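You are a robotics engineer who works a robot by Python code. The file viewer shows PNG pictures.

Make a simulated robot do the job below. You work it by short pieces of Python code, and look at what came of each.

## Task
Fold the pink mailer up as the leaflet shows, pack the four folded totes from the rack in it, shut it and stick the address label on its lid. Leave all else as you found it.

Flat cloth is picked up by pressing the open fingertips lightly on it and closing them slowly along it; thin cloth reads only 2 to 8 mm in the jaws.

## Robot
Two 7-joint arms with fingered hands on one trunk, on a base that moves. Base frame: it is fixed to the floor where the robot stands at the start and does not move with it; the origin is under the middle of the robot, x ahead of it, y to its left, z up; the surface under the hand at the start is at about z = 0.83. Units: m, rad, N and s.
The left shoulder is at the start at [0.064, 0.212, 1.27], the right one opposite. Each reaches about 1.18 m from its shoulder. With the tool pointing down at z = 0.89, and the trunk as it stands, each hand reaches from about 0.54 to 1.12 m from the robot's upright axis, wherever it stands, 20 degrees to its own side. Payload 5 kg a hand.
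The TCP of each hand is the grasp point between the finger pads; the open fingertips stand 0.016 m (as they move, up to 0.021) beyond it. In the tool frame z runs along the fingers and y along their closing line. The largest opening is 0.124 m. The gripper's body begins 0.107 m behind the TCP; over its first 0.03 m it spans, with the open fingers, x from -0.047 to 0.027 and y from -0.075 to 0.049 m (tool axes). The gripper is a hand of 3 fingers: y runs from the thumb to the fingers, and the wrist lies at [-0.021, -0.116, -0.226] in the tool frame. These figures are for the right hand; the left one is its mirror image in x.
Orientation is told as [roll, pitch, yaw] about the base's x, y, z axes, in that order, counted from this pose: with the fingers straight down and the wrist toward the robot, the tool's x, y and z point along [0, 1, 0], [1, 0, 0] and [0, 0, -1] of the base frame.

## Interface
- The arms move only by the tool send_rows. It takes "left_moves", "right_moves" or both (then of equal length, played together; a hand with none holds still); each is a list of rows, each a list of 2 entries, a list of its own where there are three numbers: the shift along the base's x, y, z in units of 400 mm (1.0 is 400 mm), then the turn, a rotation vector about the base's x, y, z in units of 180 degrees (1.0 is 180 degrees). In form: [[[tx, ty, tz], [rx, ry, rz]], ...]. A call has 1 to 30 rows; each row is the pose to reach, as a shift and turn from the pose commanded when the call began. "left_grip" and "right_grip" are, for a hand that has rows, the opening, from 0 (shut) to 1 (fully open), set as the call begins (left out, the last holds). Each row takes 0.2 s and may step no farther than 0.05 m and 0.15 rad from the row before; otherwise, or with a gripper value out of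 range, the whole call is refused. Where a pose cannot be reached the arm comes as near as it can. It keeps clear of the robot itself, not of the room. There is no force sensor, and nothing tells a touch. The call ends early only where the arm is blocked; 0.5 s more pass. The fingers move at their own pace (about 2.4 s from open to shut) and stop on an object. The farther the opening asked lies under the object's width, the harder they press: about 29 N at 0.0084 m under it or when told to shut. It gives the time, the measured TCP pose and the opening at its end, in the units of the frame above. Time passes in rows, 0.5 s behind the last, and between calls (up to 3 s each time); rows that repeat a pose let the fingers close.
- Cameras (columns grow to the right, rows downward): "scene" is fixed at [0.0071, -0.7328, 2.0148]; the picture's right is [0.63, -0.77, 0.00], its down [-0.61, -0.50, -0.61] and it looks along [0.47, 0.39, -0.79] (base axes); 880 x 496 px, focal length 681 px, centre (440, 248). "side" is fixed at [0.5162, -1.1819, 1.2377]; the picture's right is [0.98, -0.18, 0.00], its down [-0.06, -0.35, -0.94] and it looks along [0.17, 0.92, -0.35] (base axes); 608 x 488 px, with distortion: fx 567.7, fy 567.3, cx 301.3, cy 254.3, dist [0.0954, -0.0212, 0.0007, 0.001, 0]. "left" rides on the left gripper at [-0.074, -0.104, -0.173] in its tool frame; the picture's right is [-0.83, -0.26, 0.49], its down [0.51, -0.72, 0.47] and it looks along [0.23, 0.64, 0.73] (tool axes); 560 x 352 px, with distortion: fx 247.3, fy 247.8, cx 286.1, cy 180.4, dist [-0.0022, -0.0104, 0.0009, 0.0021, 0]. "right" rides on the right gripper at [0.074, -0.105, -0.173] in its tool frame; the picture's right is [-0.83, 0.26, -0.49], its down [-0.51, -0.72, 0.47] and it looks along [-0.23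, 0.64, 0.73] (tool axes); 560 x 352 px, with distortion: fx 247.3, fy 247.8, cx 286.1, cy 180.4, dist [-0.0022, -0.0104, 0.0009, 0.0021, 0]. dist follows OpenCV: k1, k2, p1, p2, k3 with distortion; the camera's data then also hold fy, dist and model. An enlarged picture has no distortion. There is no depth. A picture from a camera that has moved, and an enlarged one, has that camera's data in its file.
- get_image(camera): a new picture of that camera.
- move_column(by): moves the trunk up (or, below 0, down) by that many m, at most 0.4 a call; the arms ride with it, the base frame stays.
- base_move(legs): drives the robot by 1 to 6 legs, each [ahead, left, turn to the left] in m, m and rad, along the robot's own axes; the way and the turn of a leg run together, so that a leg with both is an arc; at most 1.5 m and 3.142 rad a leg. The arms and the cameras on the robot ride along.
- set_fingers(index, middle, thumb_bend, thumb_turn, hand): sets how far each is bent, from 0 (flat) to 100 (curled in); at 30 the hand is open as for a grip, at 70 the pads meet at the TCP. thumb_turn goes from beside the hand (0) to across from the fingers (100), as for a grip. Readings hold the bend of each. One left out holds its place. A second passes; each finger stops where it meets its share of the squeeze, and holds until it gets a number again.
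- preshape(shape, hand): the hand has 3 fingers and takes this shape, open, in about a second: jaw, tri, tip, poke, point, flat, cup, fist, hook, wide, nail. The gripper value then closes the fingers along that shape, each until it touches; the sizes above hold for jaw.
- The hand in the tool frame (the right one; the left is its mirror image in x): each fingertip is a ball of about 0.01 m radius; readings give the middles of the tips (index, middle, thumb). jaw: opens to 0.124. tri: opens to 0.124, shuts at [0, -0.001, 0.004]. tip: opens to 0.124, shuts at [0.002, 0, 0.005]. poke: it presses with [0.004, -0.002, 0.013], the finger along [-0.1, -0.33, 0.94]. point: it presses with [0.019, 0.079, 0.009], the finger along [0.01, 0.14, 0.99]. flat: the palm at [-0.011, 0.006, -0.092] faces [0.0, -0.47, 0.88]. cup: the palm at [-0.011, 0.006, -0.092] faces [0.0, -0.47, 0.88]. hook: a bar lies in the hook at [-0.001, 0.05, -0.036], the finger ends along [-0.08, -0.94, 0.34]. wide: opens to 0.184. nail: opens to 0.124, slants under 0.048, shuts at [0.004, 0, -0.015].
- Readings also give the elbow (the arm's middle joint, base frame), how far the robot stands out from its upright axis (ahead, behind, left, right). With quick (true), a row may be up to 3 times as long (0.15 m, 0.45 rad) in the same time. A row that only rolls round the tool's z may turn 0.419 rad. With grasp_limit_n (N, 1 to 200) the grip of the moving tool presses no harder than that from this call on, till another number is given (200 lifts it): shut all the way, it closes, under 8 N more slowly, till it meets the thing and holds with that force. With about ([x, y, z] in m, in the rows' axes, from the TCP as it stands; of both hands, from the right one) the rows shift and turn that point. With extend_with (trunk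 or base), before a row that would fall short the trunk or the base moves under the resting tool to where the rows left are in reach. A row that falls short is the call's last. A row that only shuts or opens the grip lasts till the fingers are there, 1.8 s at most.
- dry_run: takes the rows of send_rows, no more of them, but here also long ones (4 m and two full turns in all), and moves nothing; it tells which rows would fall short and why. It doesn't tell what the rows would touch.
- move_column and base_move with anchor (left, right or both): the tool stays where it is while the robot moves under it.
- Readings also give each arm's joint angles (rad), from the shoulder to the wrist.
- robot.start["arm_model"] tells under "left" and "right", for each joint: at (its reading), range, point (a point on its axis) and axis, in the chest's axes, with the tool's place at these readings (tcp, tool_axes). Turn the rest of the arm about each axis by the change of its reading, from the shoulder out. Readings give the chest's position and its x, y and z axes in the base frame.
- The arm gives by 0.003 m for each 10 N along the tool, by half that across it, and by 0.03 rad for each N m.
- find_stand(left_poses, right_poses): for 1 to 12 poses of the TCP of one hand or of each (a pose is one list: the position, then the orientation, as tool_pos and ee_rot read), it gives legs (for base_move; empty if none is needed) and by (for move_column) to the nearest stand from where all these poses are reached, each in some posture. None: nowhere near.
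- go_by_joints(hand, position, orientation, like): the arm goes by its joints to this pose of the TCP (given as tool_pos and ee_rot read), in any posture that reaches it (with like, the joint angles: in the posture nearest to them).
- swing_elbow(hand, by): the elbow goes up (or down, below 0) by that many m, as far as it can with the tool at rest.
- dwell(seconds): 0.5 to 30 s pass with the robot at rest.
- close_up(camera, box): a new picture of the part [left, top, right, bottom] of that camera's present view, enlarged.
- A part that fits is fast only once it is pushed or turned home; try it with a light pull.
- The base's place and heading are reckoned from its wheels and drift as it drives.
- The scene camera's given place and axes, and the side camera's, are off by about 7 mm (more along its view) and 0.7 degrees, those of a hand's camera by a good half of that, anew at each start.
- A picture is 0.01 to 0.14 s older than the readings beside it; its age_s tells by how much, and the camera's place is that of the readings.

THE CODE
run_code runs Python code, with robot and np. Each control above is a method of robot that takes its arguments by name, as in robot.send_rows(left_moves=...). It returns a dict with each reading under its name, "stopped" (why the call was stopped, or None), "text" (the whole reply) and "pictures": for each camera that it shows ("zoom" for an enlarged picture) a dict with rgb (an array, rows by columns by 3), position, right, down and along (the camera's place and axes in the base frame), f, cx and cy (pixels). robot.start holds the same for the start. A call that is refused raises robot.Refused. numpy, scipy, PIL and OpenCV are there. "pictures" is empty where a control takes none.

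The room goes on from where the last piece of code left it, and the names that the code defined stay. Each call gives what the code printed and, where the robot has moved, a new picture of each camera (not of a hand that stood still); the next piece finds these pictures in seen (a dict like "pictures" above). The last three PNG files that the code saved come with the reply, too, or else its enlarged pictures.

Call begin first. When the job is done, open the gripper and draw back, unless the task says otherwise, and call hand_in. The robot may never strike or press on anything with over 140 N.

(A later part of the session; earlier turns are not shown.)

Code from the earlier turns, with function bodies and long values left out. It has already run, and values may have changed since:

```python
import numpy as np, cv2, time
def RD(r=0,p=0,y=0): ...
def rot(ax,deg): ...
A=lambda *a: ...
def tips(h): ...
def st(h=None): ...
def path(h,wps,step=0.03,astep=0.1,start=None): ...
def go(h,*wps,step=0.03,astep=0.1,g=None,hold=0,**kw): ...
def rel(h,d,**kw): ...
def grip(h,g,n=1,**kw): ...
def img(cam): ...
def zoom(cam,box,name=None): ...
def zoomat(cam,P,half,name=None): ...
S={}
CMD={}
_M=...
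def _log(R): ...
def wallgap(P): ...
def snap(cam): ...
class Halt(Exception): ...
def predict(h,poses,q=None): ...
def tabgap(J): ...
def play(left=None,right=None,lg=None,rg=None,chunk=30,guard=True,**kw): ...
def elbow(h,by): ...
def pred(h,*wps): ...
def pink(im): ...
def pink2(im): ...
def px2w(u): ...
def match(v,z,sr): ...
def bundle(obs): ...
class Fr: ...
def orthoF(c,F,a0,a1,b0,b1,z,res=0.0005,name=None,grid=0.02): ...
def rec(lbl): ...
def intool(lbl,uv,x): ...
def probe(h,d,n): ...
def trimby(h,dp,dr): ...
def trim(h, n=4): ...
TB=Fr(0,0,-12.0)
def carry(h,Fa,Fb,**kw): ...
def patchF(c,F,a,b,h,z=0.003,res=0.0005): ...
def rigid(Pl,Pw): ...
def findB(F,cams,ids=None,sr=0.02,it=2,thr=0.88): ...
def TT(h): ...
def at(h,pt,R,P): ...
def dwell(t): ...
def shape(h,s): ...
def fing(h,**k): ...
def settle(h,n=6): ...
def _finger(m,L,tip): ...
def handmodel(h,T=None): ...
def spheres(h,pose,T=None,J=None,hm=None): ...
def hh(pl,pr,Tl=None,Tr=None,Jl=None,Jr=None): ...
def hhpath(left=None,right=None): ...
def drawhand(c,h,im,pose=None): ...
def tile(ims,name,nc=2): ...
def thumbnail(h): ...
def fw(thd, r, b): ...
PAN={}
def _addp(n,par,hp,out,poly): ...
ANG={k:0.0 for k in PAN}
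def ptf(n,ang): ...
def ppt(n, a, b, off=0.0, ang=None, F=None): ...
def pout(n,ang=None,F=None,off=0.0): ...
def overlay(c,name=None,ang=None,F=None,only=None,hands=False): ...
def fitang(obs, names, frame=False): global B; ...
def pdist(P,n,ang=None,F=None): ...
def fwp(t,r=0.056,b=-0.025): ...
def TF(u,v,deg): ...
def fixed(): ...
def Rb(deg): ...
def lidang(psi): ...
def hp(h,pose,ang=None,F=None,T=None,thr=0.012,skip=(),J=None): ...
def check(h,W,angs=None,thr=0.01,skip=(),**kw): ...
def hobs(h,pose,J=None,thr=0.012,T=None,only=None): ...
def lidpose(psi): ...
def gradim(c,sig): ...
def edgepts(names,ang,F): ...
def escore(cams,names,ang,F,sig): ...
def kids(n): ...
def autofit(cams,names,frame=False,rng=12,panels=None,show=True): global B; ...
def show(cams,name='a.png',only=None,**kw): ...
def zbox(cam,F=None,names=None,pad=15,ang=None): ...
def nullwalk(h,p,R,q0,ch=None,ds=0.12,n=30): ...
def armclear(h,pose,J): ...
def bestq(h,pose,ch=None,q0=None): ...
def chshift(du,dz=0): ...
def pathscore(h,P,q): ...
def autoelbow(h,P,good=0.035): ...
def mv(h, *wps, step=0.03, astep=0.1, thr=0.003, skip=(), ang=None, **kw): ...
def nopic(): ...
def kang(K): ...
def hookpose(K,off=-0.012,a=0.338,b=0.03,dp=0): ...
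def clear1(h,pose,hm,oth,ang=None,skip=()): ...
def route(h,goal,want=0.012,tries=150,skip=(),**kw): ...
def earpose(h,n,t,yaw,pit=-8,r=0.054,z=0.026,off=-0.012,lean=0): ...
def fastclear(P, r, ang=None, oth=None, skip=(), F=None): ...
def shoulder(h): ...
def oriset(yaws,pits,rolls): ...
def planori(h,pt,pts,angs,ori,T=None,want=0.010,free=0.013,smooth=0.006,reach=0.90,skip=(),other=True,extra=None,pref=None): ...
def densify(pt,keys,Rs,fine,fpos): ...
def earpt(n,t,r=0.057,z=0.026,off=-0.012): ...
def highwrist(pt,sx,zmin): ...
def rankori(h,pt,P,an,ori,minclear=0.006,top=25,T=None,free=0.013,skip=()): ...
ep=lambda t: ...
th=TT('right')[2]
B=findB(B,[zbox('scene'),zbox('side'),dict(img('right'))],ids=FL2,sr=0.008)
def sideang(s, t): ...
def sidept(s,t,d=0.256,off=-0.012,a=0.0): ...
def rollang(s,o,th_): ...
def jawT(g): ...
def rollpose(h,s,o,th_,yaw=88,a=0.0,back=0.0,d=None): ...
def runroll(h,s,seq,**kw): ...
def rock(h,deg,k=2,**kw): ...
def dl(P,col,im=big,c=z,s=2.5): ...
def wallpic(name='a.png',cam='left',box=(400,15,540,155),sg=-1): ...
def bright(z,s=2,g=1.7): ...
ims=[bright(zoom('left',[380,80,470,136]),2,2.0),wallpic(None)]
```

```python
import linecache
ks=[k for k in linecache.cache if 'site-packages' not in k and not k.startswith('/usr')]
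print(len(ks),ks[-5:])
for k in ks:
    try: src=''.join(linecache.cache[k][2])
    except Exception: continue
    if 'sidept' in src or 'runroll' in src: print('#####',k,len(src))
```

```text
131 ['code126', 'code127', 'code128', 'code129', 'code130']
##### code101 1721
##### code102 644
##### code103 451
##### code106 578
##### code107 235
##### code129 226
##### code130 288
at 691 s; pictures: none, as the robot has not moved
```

```python
B_keep=B; thL=th*A(-1,1,1); print(th,'rg',_M['right'][5].round(2).tolist())
pR0=CMD['right']; 
def evalpose(G):
    global B
    B=G; out=[]
    try:
        pd=(G.w(B_keep.l(pR0[0])),G.R@B_keep.R.T@pR0[1]); b=bestq('right',pd,q0=S['right_joint angles']); out.append('drag m%.2f c%.3f'%b[1:3] if b else 'drag NONE')
        b=bestq('right',(G.w(-0.012,-0.055,0.0135),G.RD(0,0,22))); out.append('pin m%.2f c%.3f'%b[1:3] if b else 'pin NONE')
        for nm,p in(('lift0',at('left',thL,G.RD(0,-20,-85),sidept('L',-2))),('r54',rollpose('left','L',54,37)[0]),('r90',rollpose('left','L',90,90)[0]),('r180',rollpose('left','L',90,180)[0])):
            b=bestq('left',p); out.append(nm+(' m%.2f c%.3f w%.2f'%b[1:4]+str([x for x in hobs('left',p,thr=0.02) if x[0]!='table']) if b else ' NONE'))
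    finally: B=B_keep
    return out
for u,v,d in[(0.54,-0.40,-12),(0.56,-0.40,3),(0.57,-0.40,13),(0.57,-0.35,13),(0.60,-0.38,28),(0.62,-0.40,40)]:
    G=TF(u,v,d); print((u,v,d),'tip u',TB.l(G.w([[-0.07,0.268,0],[0,0.256,0],[0.07,0.268,0]]))[:,0].round(3),evalpose(G))
```

```text
[ 0.0028 -0.0338 -0.0163] rg [[-1.15, 2.97], [-0.4, 2.57], [-2.57, 2.57], [0.03, 2.51], [-2.86, 2.86], [-2.01, 2.01], [-3.0, 3.0]]
(0.54, -0.4, -12) tip u [0.47 0.54 0.61] ['drag m0.66 c0.183', 'pin m0.35 c0.163', 'lift0 m0.46 c0.049 w0.28[]', "r54 m0.33 c0.006 w0.36[('rack', 'wrist', 13.8), ('printer', 'wrist', -0.1)]", 'r90 m0.63 c0.076 w0.23[]', 'r180 m0.47 c0.116 w0.25[]']
(0.56, -0.4, 3) tip u [0.423 0.494 0.558] ['drag m0.87 c0.203', 'pin m0.47 c0.136', 'lift0 m0.51 c0.092 w0.24[]', 'r54 m0.58 c0.067 w0.22[]', 'r90 m0.49 c0.106 w0.25[]', 'r180 m0.49 c0.125 w0.26[]']
(0.57, -0.4, 13) tip u [0.393 0.462 0.52 ] ['drag m0.81 c0.184', 'pin m0.56 c0.130', 'lift0 m0.40 c0.122 w0.26[]', 'r54 m0.45 c0.100 w0.27[]', 'r90 m0.40 c0.127 w0.24[]', 'r180 m0.44 c0.134 w0.27[]']
(0.57, -0.35, 13) tip u [0.393 0.462 0.52 ] ['drag m0.85 c0.183', 'pin m0.55 c0.125', 'lift0 m0.41 c0.123 w0.27[]', 'r54 m0.47 c0.100 w0.25[]', 'r90 m0.40 c0.129 w0.25[]', 'r180 m0.41 c0.137 w0.26[]']
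(0.6, -0.38, 28) tip u [0.374 0.435 0.481] ['drag m0.67 c0.151', 'pin m0.74 c0.132', 'lift0 m0.29 c0.158 w0.23[]', 'r54 m0.32 c0.155 w0.25[]', 'r90 m0.33 c0.148 w0.22[]', 'r180 m0.39 c0.143 w0.26[]']
(0.62, -0.4, 40) tip u [0.366 0.418 0.452] ['drag m0.56 c0.126', 'pin m0.90 c0.167', 'lift0 m0.24 c0.187 w0.22[]', 'r54 m0.27 c0.196 w0.21[]', 'r90 m0.32 c0.160 w0.23[]', 'r180 m0.41 c0.146 w0.25[]']
at 691 s; pictures: none, as the robot has not moved
```

```python
rel('left',(0,0,0.02),step=0.01); rel('left',(0,0,0.10),step=0.03)
G=TF(0.58,-0.39,20)
goalL=(TB.w(0.36,-0.06,0.16),RD(0,-15,-50))
print(bestq('left',goalL))
route('left',goalL)
def boxpath(h,Fa,Fb,n=20):
    p,R=CMD[h]; pl=Fa.l(p); out=[]
    for t in np.linspace(0,1,n):
        d=Fa.deg+(Fb.deg-Fa.deg)*t; P=p+(Fb.w(pl)-p)*t; o=P-rot('z',d)@pl; out.append(Fr(o[0],o[1],d))
    return out
for F_ in boxpath('right',B,G,8):
    Q=TB.l(np.concatenate([pout(n,None,F_) for n in PAN])); print(F_,'v max %.3f u min %.3f'%(Q[:,1].max(),Q[:,0].min()))
pred('right',(G.w(B.l(CMD['right'][0])),G.R@B.R.T@CMD['right'][1]))
```

```text
None
Traceback (most recent call last):
  File "code133", line 6, in <module>
    route('left',goalL)
    ~~~~~^^^^^^^^^^^^^^
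Halt: no route
at 693 s; pictures: scene, left, side
```

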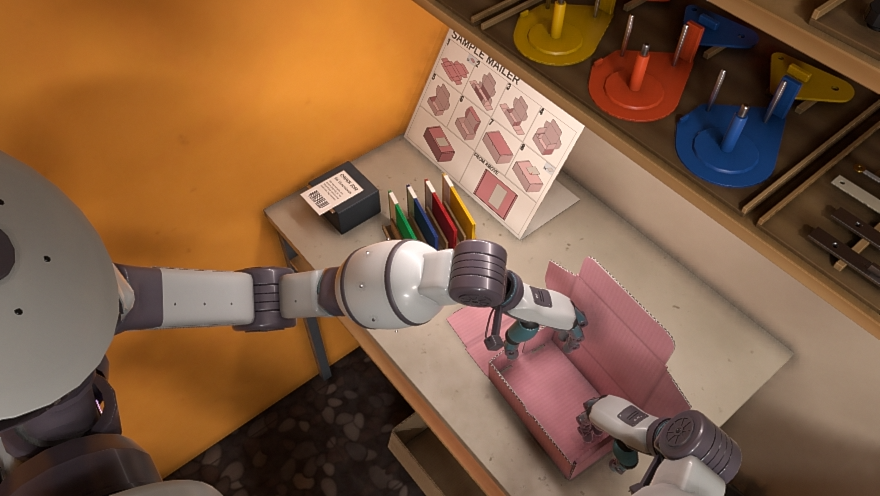

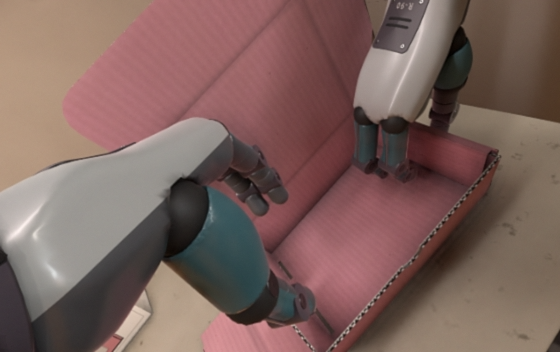

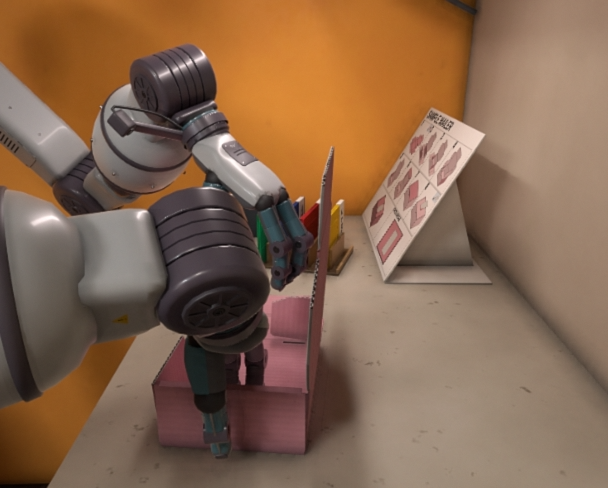

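```python
for P,R in[(G.w(0.03,0.30,0.13),G.RD(0,-15,-80)),(G.w(0.06,0.32,0.15),G.RD(0,-10,-80)),(G.w(0.08,0.30,0.16),G.RD(0,-10,-75))]:
    print(TB.l(P).round(3),bestq('left',(P,R))); pred('left',(P,R))
def boxpath(h,Fa,Fb,n=20):
    p,R=CMD[h]; pl=Fa.l(p); out=[]
    for t in np.linspace(0,1,n):
        d=Fa.deg+(Fb.deg-Fa.deg)*t; P=p+(Fb.w(pl)-p)*t; o=P-rot('z',d)@pl; out.append(Fr(o[0],o[1],d))
    return out
for F_ in boxpath('right',B,G,8):
    Q=TB.l(np.concatenate([pout(n,None,F_) for n in PAN])); print(F_,'v max %.3f u min %.3f'%(Q[:,1].max(),Q[:,0].min()))
pred('right',(G.w(B.l(CMD['right'][0])),G.R@B.R.T@CMD['right'][1]))
```

```text
[ 0.446 -0.12   0.13 ] (array([ 0.0502,  0.5271,  0.0533,  2.4727,  0.9119, -1.2778, -0.2869]), 0.0406144183995063, 0.2635, 0.15297769400695918, array([0.0406, 0.1857, 0.9304]))
left max err 0.0000 min margin 0.04 min wall -0.002 min table 0.189 q [ 0.1   1.01 -0.21  2.47  0.86 -0.88  0.08] elb [0.125 0.326 1.076]
[ 0.461 -0.087  0.15 ] (array([ 0.1541,  0.5062,  0.1196,  2.4465,  0.9613, -1.4758, -0.2892]), 0.06677702049440803, 0.2565, 0.16158282563211424, array([0.0796, 0.1683, 0.9233]))
left max err 0.0000 min margin 0.07 min wall -0.002 min table 0.188 q [ 0.15  1.   -0.12  2.45  1.01 -1.03  0.02] elb [0.139 0.322 1.076]
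[ 0.489 -0.093  0.16 ] (array([ 0.2264,  0.5089,  0.0637,  2.4285,  0.8772, -1.4796, -0.181 ]), 0.08477837365315066, 0.24680000000000002, 0.16366430111693514, array([0.1088, 0.1597, 0.9232]))
left max err 0.0000 min margin 0.08 min wall 0.020 min table 0.189 q [ 0.25  0.93 -0.16  2.43  0.92 -1.13  0.11] elb [0.158 0.296 1.049]
Fr(0.5778,-0.5602,-16.63) v max -0.155 u min 0.592
Fr(0.5650,-0.5490,-11.40) v max -0.151 u min 0.585
Fr(0.5519,-0.5388,-6.17) v max -0.138 u min 0.554
Fr(0.5387,-0.5295,-0.93) v max -0.129 u min 0.516
Fr(0.5255,-0.5212,4.30) v max -0.123 u min 0.479
Fr(0.5122,-0.5139,9.53) v max -0.121 u min 0.443
Fr(0.4991,-0.5075,14.77) v max -0.121 u min 0.410
Fr(0.4862,-0.5021,20.00) v max -0.125 u min 0.378
right max err 0.0000 min margin 0.40 min wall 1.105 min table 0.249 q [ 1.11  0.66 -0.94  1.41  1.65 -1.61 -1.57] elb [ 0.146 -0.813  1.095]
at 693 s; pictures: none, as the robot has not moved
```

```python
def evalleft(G):
    global B
    B=G; out=[]
    try:
        L=[('wait',(G.w(-0.03,0.25,0.13),G.RD(0,-30,-80))),('pre',at('left',thL,G.RD(0,-25,-85),G.w(0,0.30,0.03))),('pre2',at('left',thL,G.RD(0,-25,-85),G.w(0,0.295,-0.017)))]
        L+=[('l%d'%t,at('left',thL,G.RD(0,-25,-85),sidept('L',t))) for t in(40,95,170)]
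        L+=[('r%d'%t,rollpose('left','L',o,t,back=bk)[0]) for o,t,bk in((54,37,0.03),(90,62,0),(90,120,0),(90,180,0))]
        for nm,p in L:
            b=bestq('left',p); out.append(nm+(' %.2f/%.2f/%.2f'%b[1:4] if b else ' NONE'))
        b=bestq('right',(G.w(-0.012,-0.055,0.0135),G.RD(0,0,10))); out.append('pin m%.2f c%.3f'%b[1:3] if b else 'pin NONE')
    finally: B=B_keep
    return out
for u,v,d in[(0.58,-0.39,20),(0.58,-0.45,20),(0.565,-0.45,12),(0.575,-0.48,15)]:
    G=TF(u,v,d); print((u,v,d),'tip u',TB.l(G.w([[-0.07,0.268,0],[0,0.256,0],[0.07,0.268,0]]))[:,0].round(3),evalleft(G))
```

```text
(0.58, -0.39, 20) tip u [0.379 0.444 0.497] ['wait 0.00/0.28/0.00', 'pre 0.23/0.19/0.22', 'pre2 0.32/0.15/0.25', 'l40 0.20/0.20/0.20', 'l95 0.25/0.18/0.23', 'l170 0.42/0.14/0.26', 'r37 0.36/0.14/0.25', 'r62 0.38/0.13/0.24', 'r120 0.36/0.15/0.25', 'r180 0.40/0.14/0.25', 'pin m0.58 c0.124']
(0.58, -0.45, 20) tip u [0.379 0.444 0.497] ['wait 0.00/0.27/0.06', 'pre 0.22/0.19/0.20', 'pre2 0.31/0.15/0.23', 'l40 0.21/0.19/0.21', 'l95 0.29/0.17/0.23', 'l170 0.47/0.13/0.26', 'r37 0.35/0.14/0.25', 'r62 0.40/0.12/0.26', 'r120 0.41/0.14/0.25', 'r180 0.45/0.14/0.27', 'pin m0.60 c0.130']
(0.565, -0.45, 12) tip u [0.392 0.461 0.52 ] ['wait 0.07/0.24/0.18', 'pre 0.30/0.16/0.24', 'pre2 0.39/0.12/0.27', 'l40 0.27/0.17/0.21', 'l95 0.32/0.17/0.24', 'l170 0.49/0.13/0.27', 'r37 0.42/0.11/0.26', 'r62 0.44/0.11/0.38', 'r120 0.43/0.13/0.26', 'r180 0.47/0.13/0.26', 'pin m0.51 c0.136']
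(0.575, -0.48, 15) tip u [0.391 0.459 0.516] ['wait 0.05/0.25/0.17', 'pre 0.27/0.17/0.22', 'pre2 0.36/0.13/0.25', 'l40 0.26/0.17/0.22', 'l95 0.34/0.16/0.24', 'l170 0.52/0.13/0.26', 'r37 0.39/0.12/0.25', 'r62 0.45/0.11/0.32', 'r120 0.46/0.13/0.27', 'r180 0.50/0.13/0.27', 'pin m0.58 c0.135']
at 693 s; pictures: none, as the robot has not moved
```

```python
G=TF(0.565,-0.44,12)
for u,v,z,y,p in[(0.55,-0.14,0.10,-65,-10),(0.55,-0.14,0.10,-50,-10),(0.58,-0.14,0.12,-60,-5),(0.54,-0.15,0.08,-70,-15)]:
    po=(TB.w(u,v,z),RD(0,p,y)); b=bestq('left',po); print((u,v,z,y,p),b[1:4] if b else None,hobs('left',po,thr=0.05),[hp('left',po,None,F_,thr=0.04) for F_ in boxpath('right',B,G,4)])
```

```text
(0.55, -0.14, 0.1, -65, -10) (0.31905859517379076, 0.166, 0.23212058054743723) [] [[], [], [], []]
(0.55, -0.14, 0.1, -50, -10) (0.24119836101064518, 0.1904, 0.22037472153371113) [] [[], [], [], []]
(0.58, -0.14, 0.12, -60, -5) (0.35394424358234744, 0.1625, 0.2329144029343325) [] [[], [], [], []]
(0.54, -0.15, 0.08, -70, -15) (0.34686059935645064, 0.15480000000000002, 0.2326776375160412) [] [[], [], [], []]
at 693 s; pictures: none, as the robot has not moved
```

```python
route('left',(TB.w(0.57,-0.15,0.10),RD(0,-10,-65))); print('wall',wallgap(S['left_elbow']))
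go('right',CMD['right'][0]+A(0,0,0.002)); grip('right',0.0,n=6,grasp_limit_n=12); st('right')
print(B.l(tips('right')))
```

```text
route left vias 0
autoelbow left (np.float64(0.0), 0.36, 0.131, 0.076) -> (np.float64(0.0), 0.36, 0.132, 0.209) by -0.043
left elbow [0.2685, -0.1342, 0.9307] wall 0.416 None
wall 0.13619520000000002
right pos [ 0.541  -0.6706  0.8664] rpy [ 0.1  0.1 71.1] gap 0.0066 err mm [ 0.7 -0.5  0.1] deg [-0.   0.1 -0.3] bend [70.0, 69.0, 67.0, 100.0]
   q [1.012, 0.782, -0.82, 1.478, 1.585, -1.292, -1.108] elb [0.0839, -0.846, 1.0916] tips [[0.5357, -0.6581, 0.8616], [0.5598, -0.6646, 0.8618], [0.536, -0.6835, 0.8631]]
[[-0.0124 -0.1059  0.0321]
 [ 0.0125 -0.1052  0.0323]
 [-0.0049 -0.1301  0.0336]]
at 701 s; pictures: scene, right, left, side
```

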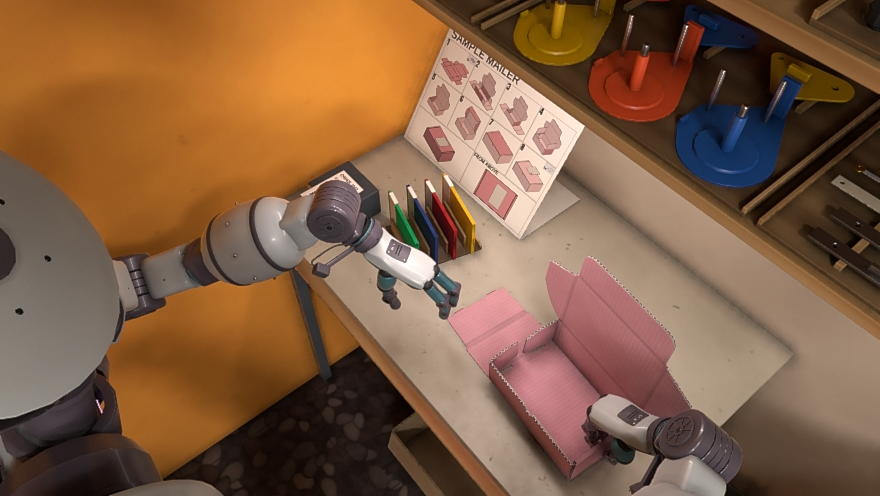

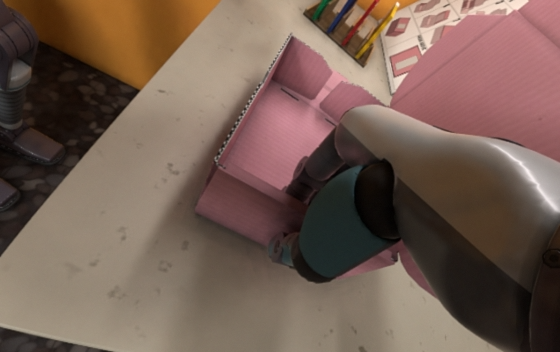

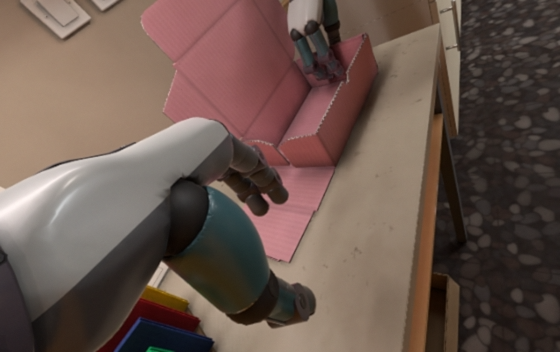

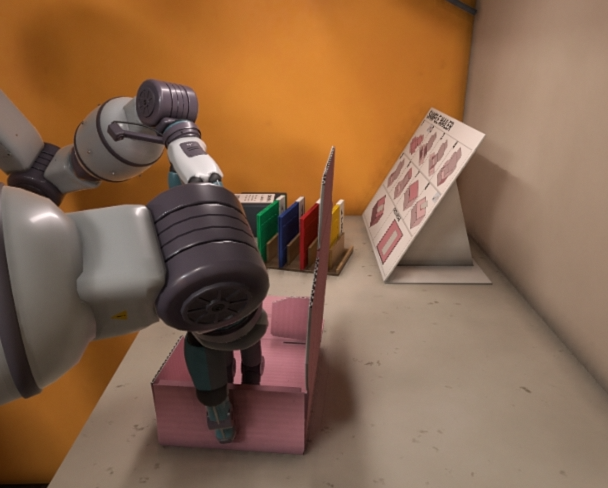

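```python
print(S['left_elbow'],S['left_joint angles'],bestq('left',CMD['left']))
elbow('left',-0.035)
W=[(F_.w(B.l(CMD['right'][0])),F_.R@B.R.T@CMD['right'][1]) for F_ in boxpath('right',B,G,24)[1:]]
hhpath(right=W)
play(right=W); B=G; st('right')
cams=[zbox('scene'),dict(img('left')),dict(img('right')),zbox('side')]
autofit(cams,['F','K','lid','eFL','eKL'],frame=True,rng=0); show(cams[:2]); nopic
```

```text
[0.1936, 0.1684, 0.9557] [0.429, 0.607, -0.251, 2.149, 0.941, -1.258, -0.272] (array([ 0.3806,  0.3324, -0.0534,  2.1508,  0.8435, -1.4881, -0.4653]), 0.36247559835130483, 0.15630000000000002, 0.2475621757869401, array([0.1531, 0.0639, 0.895 ]))
left elbow [0.167, 0.1125, 0.9156] wall 0.197 None
hand-hand (278.2, 'index2', 'middle1', 21) lowest [(77.2, 'thumb3'), (21.5, 'index3')] ikerr 0.0 margin L 0.36 R 0.46 wall 0.200
right pos [ 0.4815 -0.6629  0.8664] rpy [-0.2  0.1 99.8] gap 0.0066 err mm [ 0.6 -0.6  0.1] deg [-0.  -0.2 -0.2] bend [69.0, 69.0, 67.0, 100.0]
   q [1.038, 0.799, -0.878, 1.508, 1.688, -1.536, -1.501] elb [0.086, -0.8534, 1.0995] tips [[0.4711, -0.6536, 0.862], [0.4943, -0.6495, 0.8617], [0.4833, -0.6766, 0.8631]]
{'F': 87.5, 'K': 83.0, 'lid': 4.5, 'eFL': 84.4, 'eKL': 87.9} Fr(0.4692,-0.5479,6.75) uv [ 0.5728 -0.4383]
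at 707 s; pictures: scene, right, side, a.png
```

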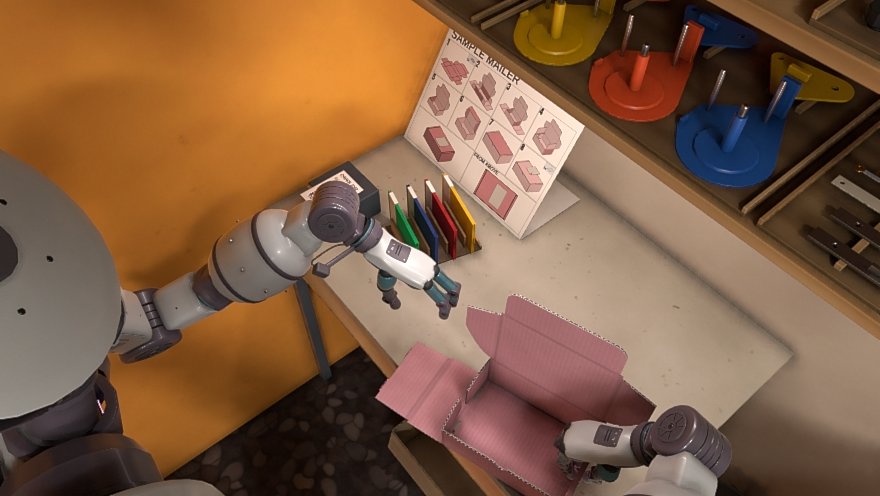

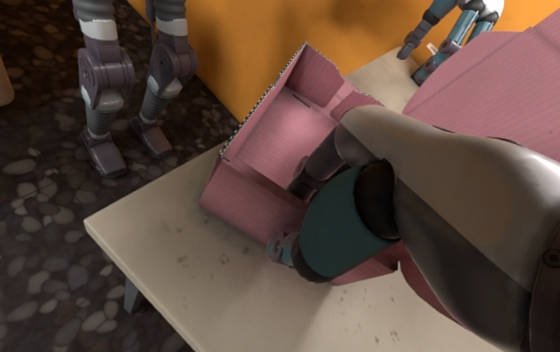

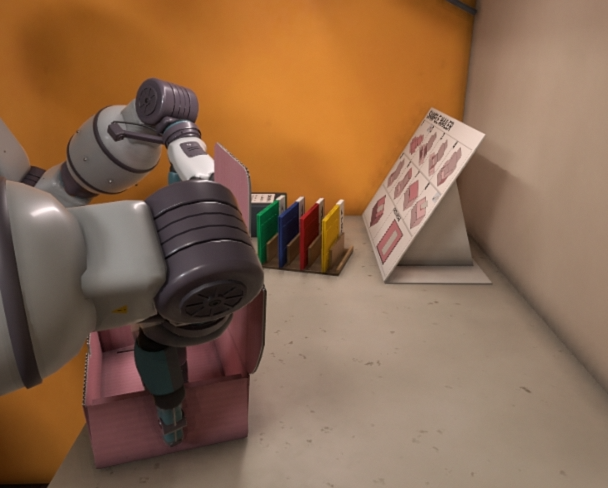

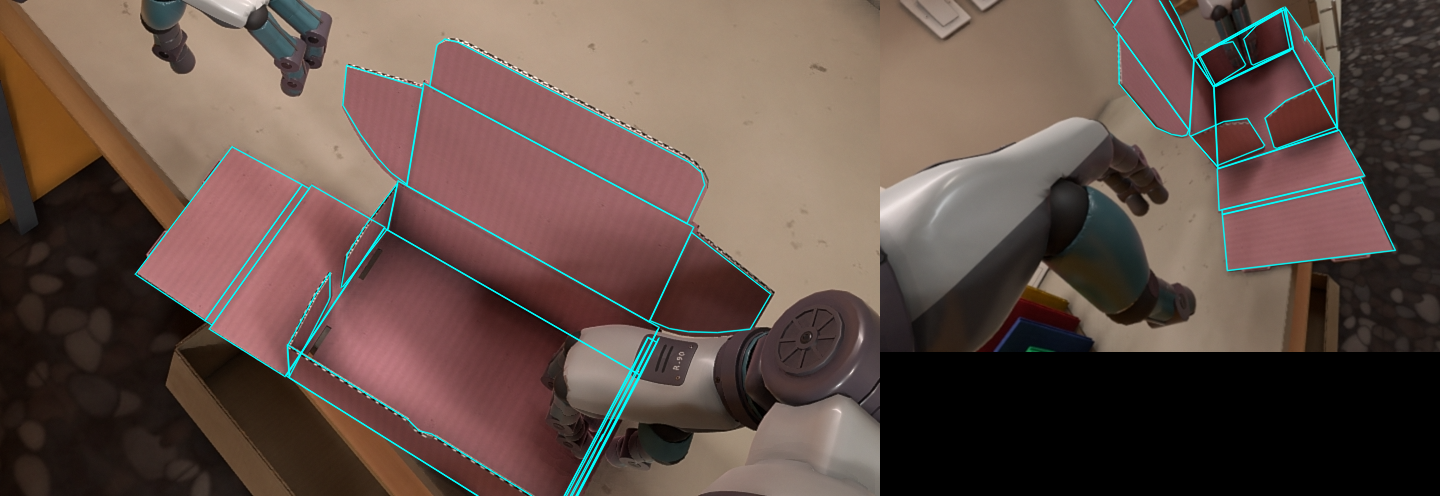

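```python
G=TF(0.565,-0.44,13)
W=[(F_.w(B.l(CMD['right'][0])),F_.R@B.R.T@CMD['right'][1]) for F_ in boxpath('right',B,G,7)[1:]]
hhpath(right=W); play(right=W); B=G
grip('right',0.4,n=4)
cams=[zbox('scene'),dict(img('left')),dict(img('right')),zbox('side')]
autofit(cams,['F','K','lid','eFL','eKL'],frame=True,rng=0); show(cams[:2])
print('tip u',TB.l(B.w([[-0.07,0.268,0],[0,0.256,0],[0.07,0.268,0]]))[:,0].round(3))
for y in(10,22,35):
    po=(B.w(-0.008,-0.05,0.0135),B.RD(0,-0.5,y)); print(y,hp('right',po,T=jawT(0.62),thr=0.02,skip=('base',)),bestq('right',po)[1:3],B.l(po[0]+jawT(0.62)@po[1].T).round(3).tolist(),TB.l(po[0]+jawT(0.62)@po[1].T)[:,0].round(3))
```

```text
hand-hand (276.4, 'index2', 'middle1', 5) lowest [(77.2, 'thumb3'), (21.6, 'middle3')] ikerr 0.0 margin L 0.36 R 0.40 wall 0.199
{'F': 87.0, 'K': 83.5, 'lid': 4.5, 'eFL': 83.4, 'eKL': 86.4} Fr(0.4602,-0.5484,14.00) uv [ 0.5641 -0.4407]
tip u [0.384 0.452 0.51 ]
10 [('F', 'thumb3', 7.2), ('F', 'thumb2', 9.1), ('F', 'thumb1', 10.5), ('K', 'middle1', 3.5), ('K', 'middle2', 4.5), ('K', 'middle3', 10.2), ('lid', 'middle1', 11.1), ('lid', 'middle2', 12.6)] (0.5142666334919606, 0.13290000000000002) [[0.038, -0.034, 0.009], [0.042, -0.057, 0.009], [-0.057, -0.059, 0.01]] [0.613 0.627 0.538]
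22 [('F', 'thumb3', 10.1), ('F', 'thumb2', 11.6), ('F', 'thumb1', 12.6), ('K', 'middle1', 4.1), ('K', 'middle2', 5.1), ('K', 'middle3', 10.5), ('lid', 'middle1', 11.5), ('lid', 'middle2', 13.1)] (0.5689115491386592, 0.1338) [[0.033, -0.025, 0.009], [0.042, -0.047, 0.009], [-0.054, -0.069, 0.01]] [0.605 0.623 0.545]
35 [('F', 'thumb3', 15.5), ('F', 'thumb2', 16.5), ('F', 'thumb1', 16.8), ('K', 'middle1', 8.3), ('K', 'middle2', 9.3), ('K', 'middle3', 13.9), ('lid', 'middle1', 15.1), ('lid', 'middle2', 16.5), ('sR', 'thumb1', 18.3), ('iR', 'thumb1', 18.3), ('iR', 'thumb2', 19.8), ('iR', 'thumb3', 19.9)] (0.6353194186083166, 0.1371) [[0.027, -0.016, 0.009], [0.04, -0.036, 0.009], [-0.049, -0.079, 0.01]] [0.595 0.616 0.555]
at 711 s; pictures: scene, right, side, a.png
```

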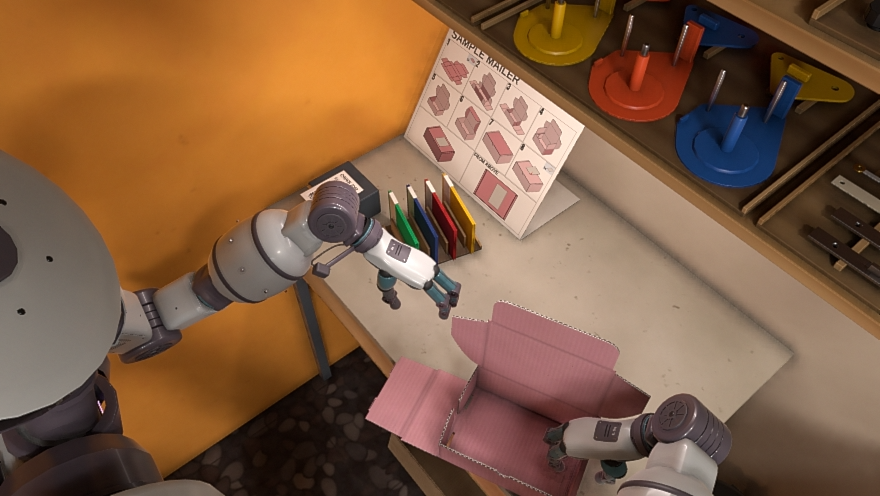

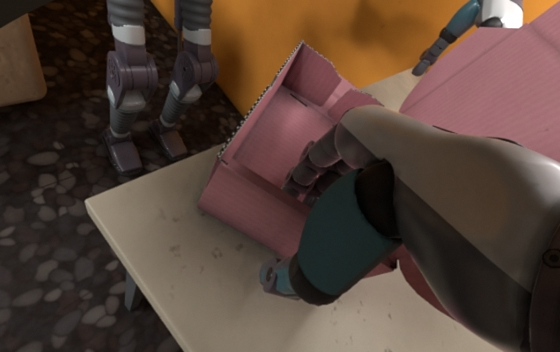

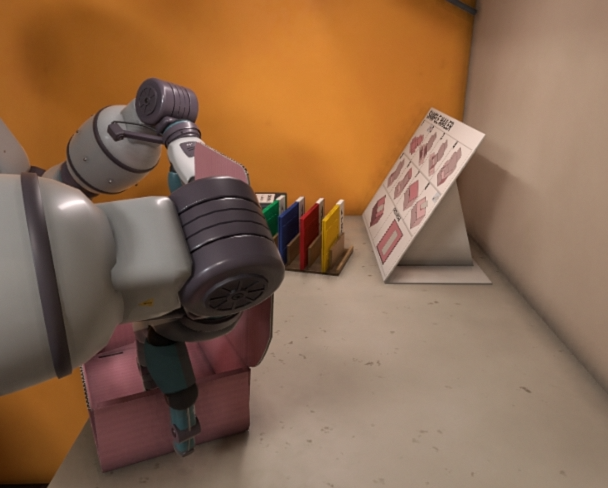

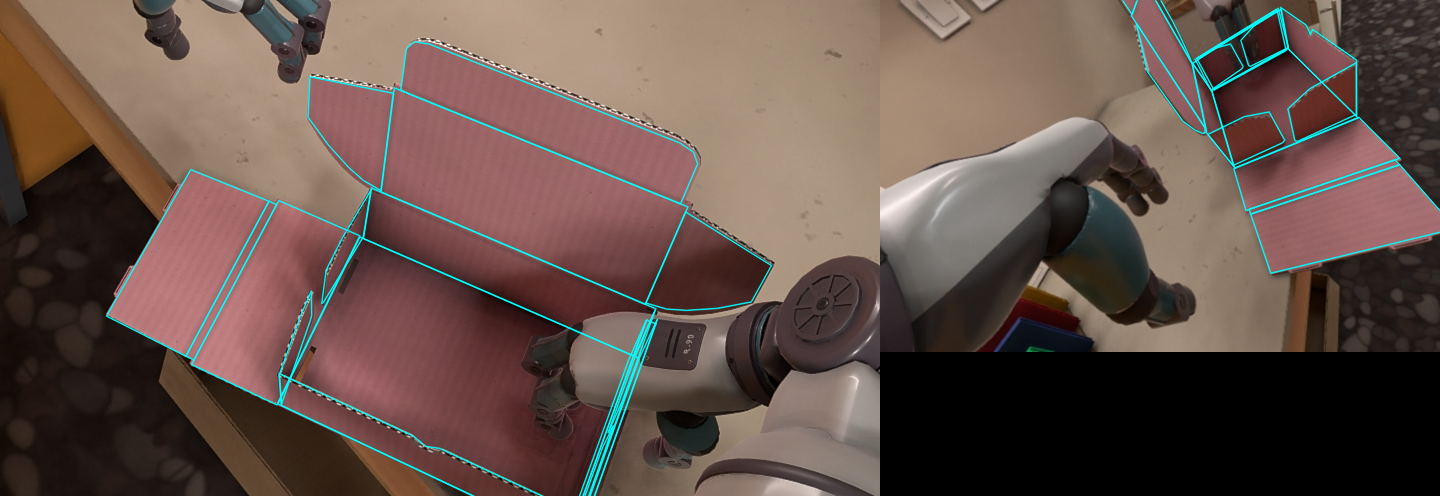

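```python
rel('right',(0,0,0.075),step=0.025); grip('right',0.62,n=3)
Rp=B.RD(0,-0.5,30)
mv('right',(B.w(-0.009,-0.05,0.11),Rp)); trim('right',2)
mv('right',(B.w(-0.009,-0.05,0.028),Rp),step=0.02)
go('right',B.w(-0.009,-0.05,0.0135),step=0.004); st('right'); print(B.l(tips('right')).round(4).tolist())
thumbnail('left'); thl=TT('left')[2]
keys=[-2,8,20,40,60,80,95,115,135,155,170]
ori=oriset(range(-100,-59,10),range(-50,11,5),range(-20,21,10))
Rs=planori('left',thl,[sidept('L',t,a=-0.005) for t in keys],[sideang('L',max(t,0)) for t in keys],ori)
```

```text
trim right [ 0.7 -1.2 -0.3] [ 0.29 -0.14 -0.11]
right pos [ 0.464 -0.598  0.849] rpy [-0.3 -0.2 43.9] gap 0.0743 err mm [0.5 1.  6. ] deg [-0.4 -0.  -0.1] bend [46.0, 46.0, 47.0, 100.0]
   q [0.792, 0.934, -0.833, 1.906, 1.203, -0.953, -0.353] elb [-0.0124, -0.8729, 1.0898] tips [[0.4928, -0.5585, 0.8444], [0.5078, -0.5757, 0.8445], [0.4289, -0.6323, 0.8459]]
[[0.0292, -0.0177, 0.0149], [0.0396, -0.038, 0.015], [-0.0507, -0.0739, 0.0164]]
left bend [31.0, 93.0, 34.0, 97.0] tips [[-0.0001, 0.0717, 0.0034], [0.0128, -0.0039, -0.056], [0.0001, -0.0725, 0.0029]]
left bend [66.0, 93.0, 46.0, 100.0] tips [[-0.0032, 0.0322, -0.0137], [0.0128, -0.0039, -0.056], [-0.0028, -0.0328, -0.0159]]
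left bend [100.0, 100.0, 45.0, 98.0] tips [[-0.0093, -0.0069, -0.0699], [0.0123, -0.0083, -0.07], [-0.0032, -0.0338, -0.0166]]
ori [(0, -30, -90), (-10, -25, -90), (-10, -20, -90), (-10, -15, -100), (-10, -15, -100), (-10, -15, -90), (-10, -15, -90), (-10, -15, -80), (-10, -15, -70), (-10, -15, -70), (-20, -15, -60)] clear [12, 10, 13, 16, 12, 10, 12, 17, 21, 11, 5]
at 729 s; pictures: scene, right, left, side
```

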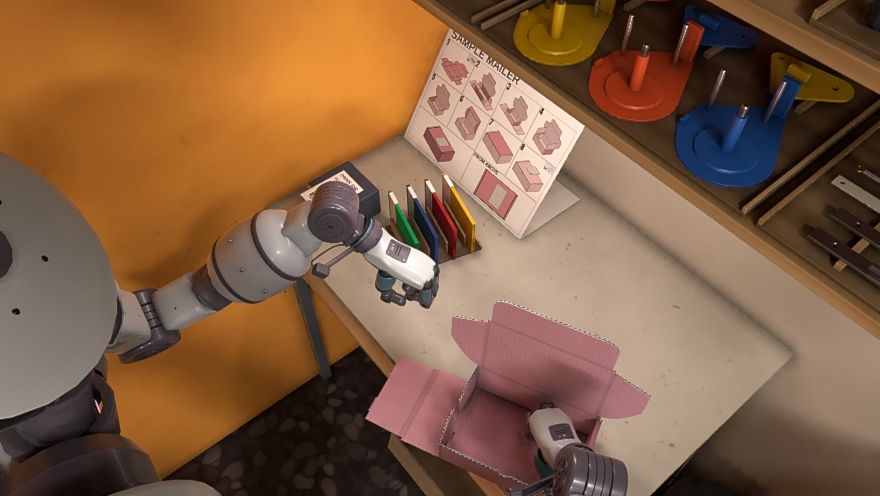

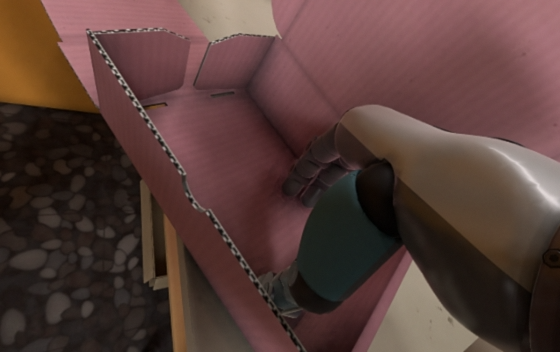

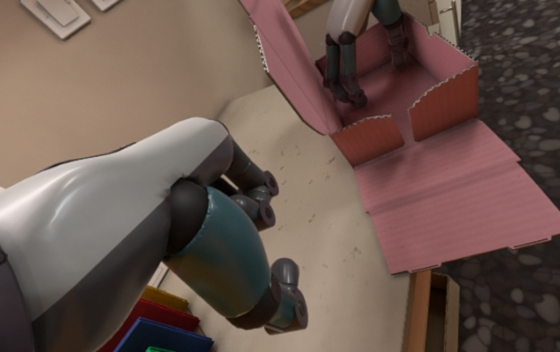

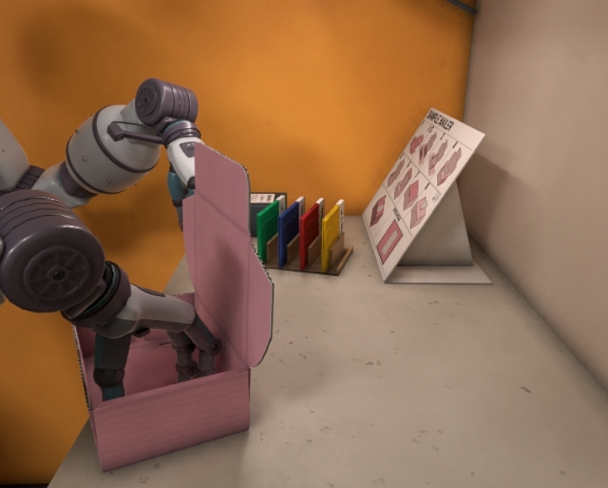

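```python
ts=[-2,2,6,10,15,20,27,34,41,48,55,62,69,76,83,89,94]
W=densify(thl,keys,Rs,ts,lambda t:sidept('L',t,a=-0.005))
pre=[at('left',thl,Rs[0],B.w(0.02,0.30,0.04)),at('left',thl,Rs[0],B.w(-0.005,0.297,0.0)),at('left',thl,Rs[0],B.w(-0.005,0.295,-0.017)),W[0]]
P=path('left',pre,0.015)
check('left',P+W,[{}]*len(P)+[sideang('L',max(t,0)) for t in ts],thr=0.02)
for p in pre+W[::4]:
    b=bestq('left',p); print(np.round(b[1:4],2),b[4].round(3))
o=predict('left',P+W); print([round(float(wallgap(x[3][3])),2) for x in o], S['left_elbow'])
```

```text
near: iL/thumb3 0@19, iL/thumb2 6@19, iL/middle2 9@31, iL/middle3 10@31, iL/index2 12@15, iL/index3 13@15, iL/middle1 15@14, iL/thumb1 17@17 | n 35
hand-hand (82.4, 'middle1', 'palm', 34) lowest [(-35.3, 'thumb2'), (-2.1, 'index3')] ikerr 0.0 margin L 0.32 R 0.62 wall 0.199
[0.33 0.15 0.23] [0.007 0.118 0.897]
[0.36 0.13 0.23] [-0.023  0.116  0.898]
[0.4  0.12 0.26] [-0.033  0.097  0.892]
[0.42 0.11 0.26] [-0.009  0.085  0.886]
[0.42 0.11 0.26] [-0.009  0.085  0.886]
[0.4  0.13 0.25] [0.054 0.081 0.884]
[0.39 0.14 0.24] [0.146 0.072 0.896]
[0.37 0.16 0.25] [0.196 0.053 0.907]
[0.41 0.16 0.24] [0.25  0.046 0.93 ]
[0.2, 0.2, 0.2, 0.2, 0.2, 0.2, 0.2, 0.21, 0.21, 0.21, 0.21, 0.22, 0.22, 0.22, 0.22, 0.23, 0.24, 0.25, 0.25, 0.24, 0.24, 0.23, 0.23, 0.23, 0.23, 0.23, 0.23, 0.24, 0.24, 0.25, 0.27, 0.28, 0.29, 0.3, 0.31] [0.1686, 0.1104, 0.9155]
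at 729 s; pictures: none, as the robot has not moved
```

```python
def safeL(P,n=6,lim=0.185,**kw):
    for i in range(0,len(P),n):
        play(left=P[i:i+n],**kw); kw.pop('lg',None)
        if wallgap(S['left_elbow'])<lim: elbow('left',-0.02)
safeL(path('left',pre[:1],0.025)); trim('left',2)
safeL(path('left',pre[1:3],0.015)); safeL(path('left',[W[0]],0.008)); l0=img('left')['rgb']; st('left')
safeL(path('left',W[:10],0.008)); l1=img('left')['rgb']; r1=img('right')['rgb']
safeL(path('left',W[10:],0.008)); st('left'); print(wallgap(S['left_elbow']))
ANG.update(sideang('L',94)); z=zoomat('scene',B.w(0,0.114,0.07),100); tile([l0,l1,r1,overlay(z,only=['oL','iL','sL','eFL','eKL','F'])[:,160:720]],'a.png')
```

```text
trim left [0.7 1.1 0.3] [-0.04  0.3   0.08]
left pos [ 0.4057 -0.3368  0.8172] rpy [  0.2 -29.7 -76. ] gap 0.0455 err mm [0.1 0.1 0.5] deg [ 0.3 -0.1  0.1] bend [100.0, 100.0, 45.0, 98.0]
   q [0.033, 0.323, -0.152, 2.096, 1.155, -0.977, -0.953] elb [-0.0001, 0.0992, 0.888] tips [[0.3866, -0.2997, 0.8744], [0.4072, -0.2932, 0.8739], [0.3934, -0.3011, 0.8148]]
left pos [ 0.4348 -0.4641  0.9616] rpy [ -9.7 -15.2 -76.4] gap 0.0462 err mm [ 0.8 -1.  -1. ] deg [-0.1 -0.3 -0.4] bend [100.0, 100.0, 45.0, 98.0]
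   q [0.531, 0.216, -0.401, 2.107, 0.888, -1.442, -0.293] elb [0.2016, -0.0154, 0.8975] tips [[0.4315, -0.4391, 1.0278], [0.4521, -0.4337, 1.024], [0.4262, -0.4278, 0.9686]]
0.3144848
at 746 s; pictures: scene, left, side, a.png
```

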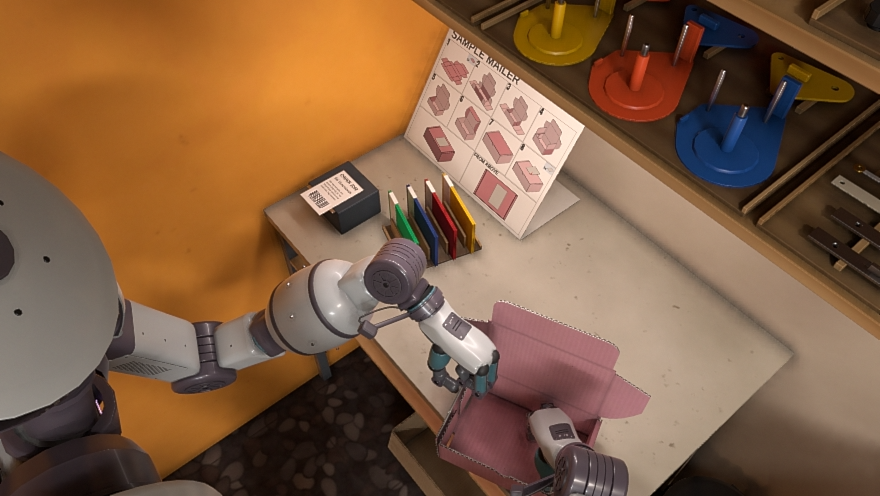

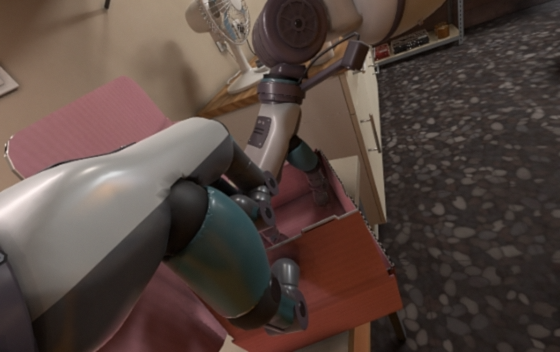

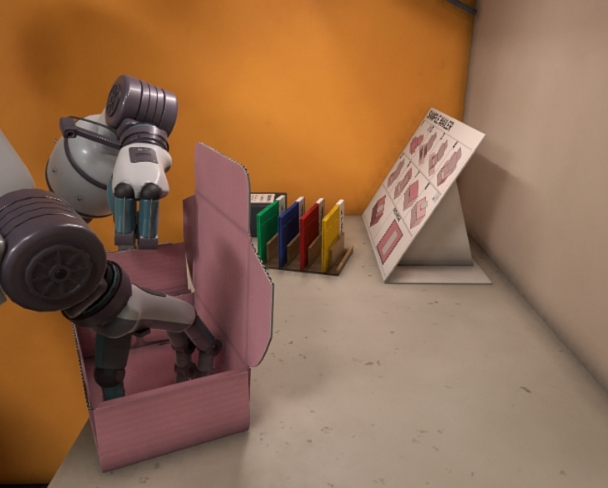

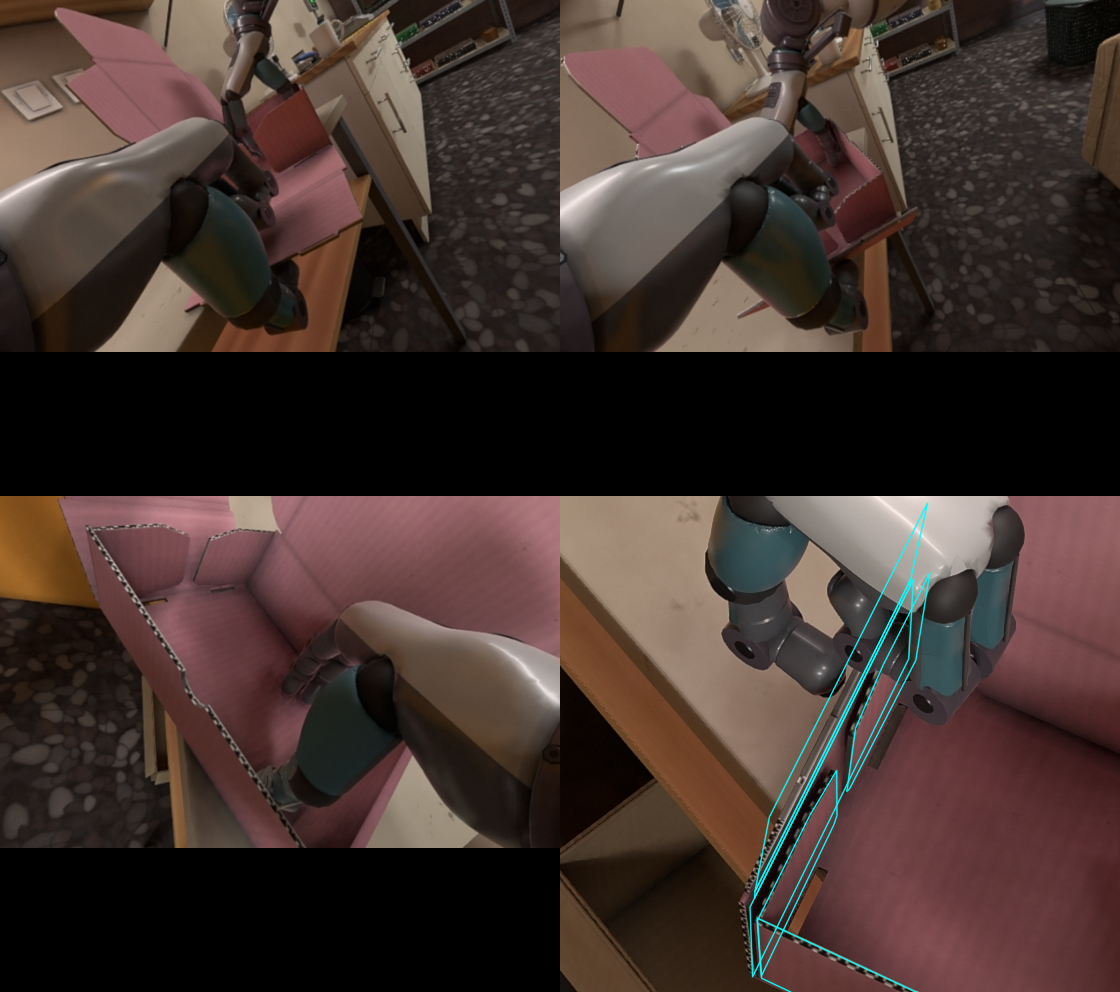

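```python
ts=[100,108,116,124,132,140,148,156,163,170]
W=densify(thl,keys,Rs,ts,lambda t:sidept('L',t,a=-0.005))
d=check('left',W,[sideang('L',t) for t in ts],thr=0.02)
assert d>10
safeL(path('left',W[:5],0.006)); r0=img('right')['rgb']
safeL(path('left',W[5:],0.006)); st('left')
ANG.update(sideang('L',170)); z=zoomat('scene',B.w(-0.02,0.10,0.06),70); zl=zoom('right',[40,0,340,188])
tile([r0,img('left')['rgb'],overlay(z,only=['oL','iL','sL'])[:,160:720],zl['rgb']],'a.png')
```

```text
near: iL/thumb3 -0@9, iL/thumb2 2@9, lid/palm 8@9, lid/middle1 10@9, iL/middle2 12@0, iL/middle3 14@0, iL/index2 17@0, iL/index3 18@0 | n 10
hand-hand (12.6, 'index1', 'palm', 9) lowest [(85.3, 'thumb2'), (-0.7, 'thumb3')] ikerr 0.0 margin L 0.39 R 0.61 wall 0.324
left pos [ 0.4661 -0.5246  0.9197] rpy [-19.9 -15.1 -46.2] gap 0.0456 err mm [ 0.2  0.4 -0.1] deg [ 0.  -0.1 -0.2] bend [100.0, 100.0, 45.0, 98.0]
   q [0.517, 0.229, -0.571, 2.037, 0.517, -1.145, 0.265] elb [0.1934, -0.0146, 0.8916] tips [[0.46, -0.4965, 0.9844], [0.475, -0.4828, 0.9771], [0.4432, -0.4954, 0.9278]]
at 751 s; pictures: scene, left, side, a.png
```

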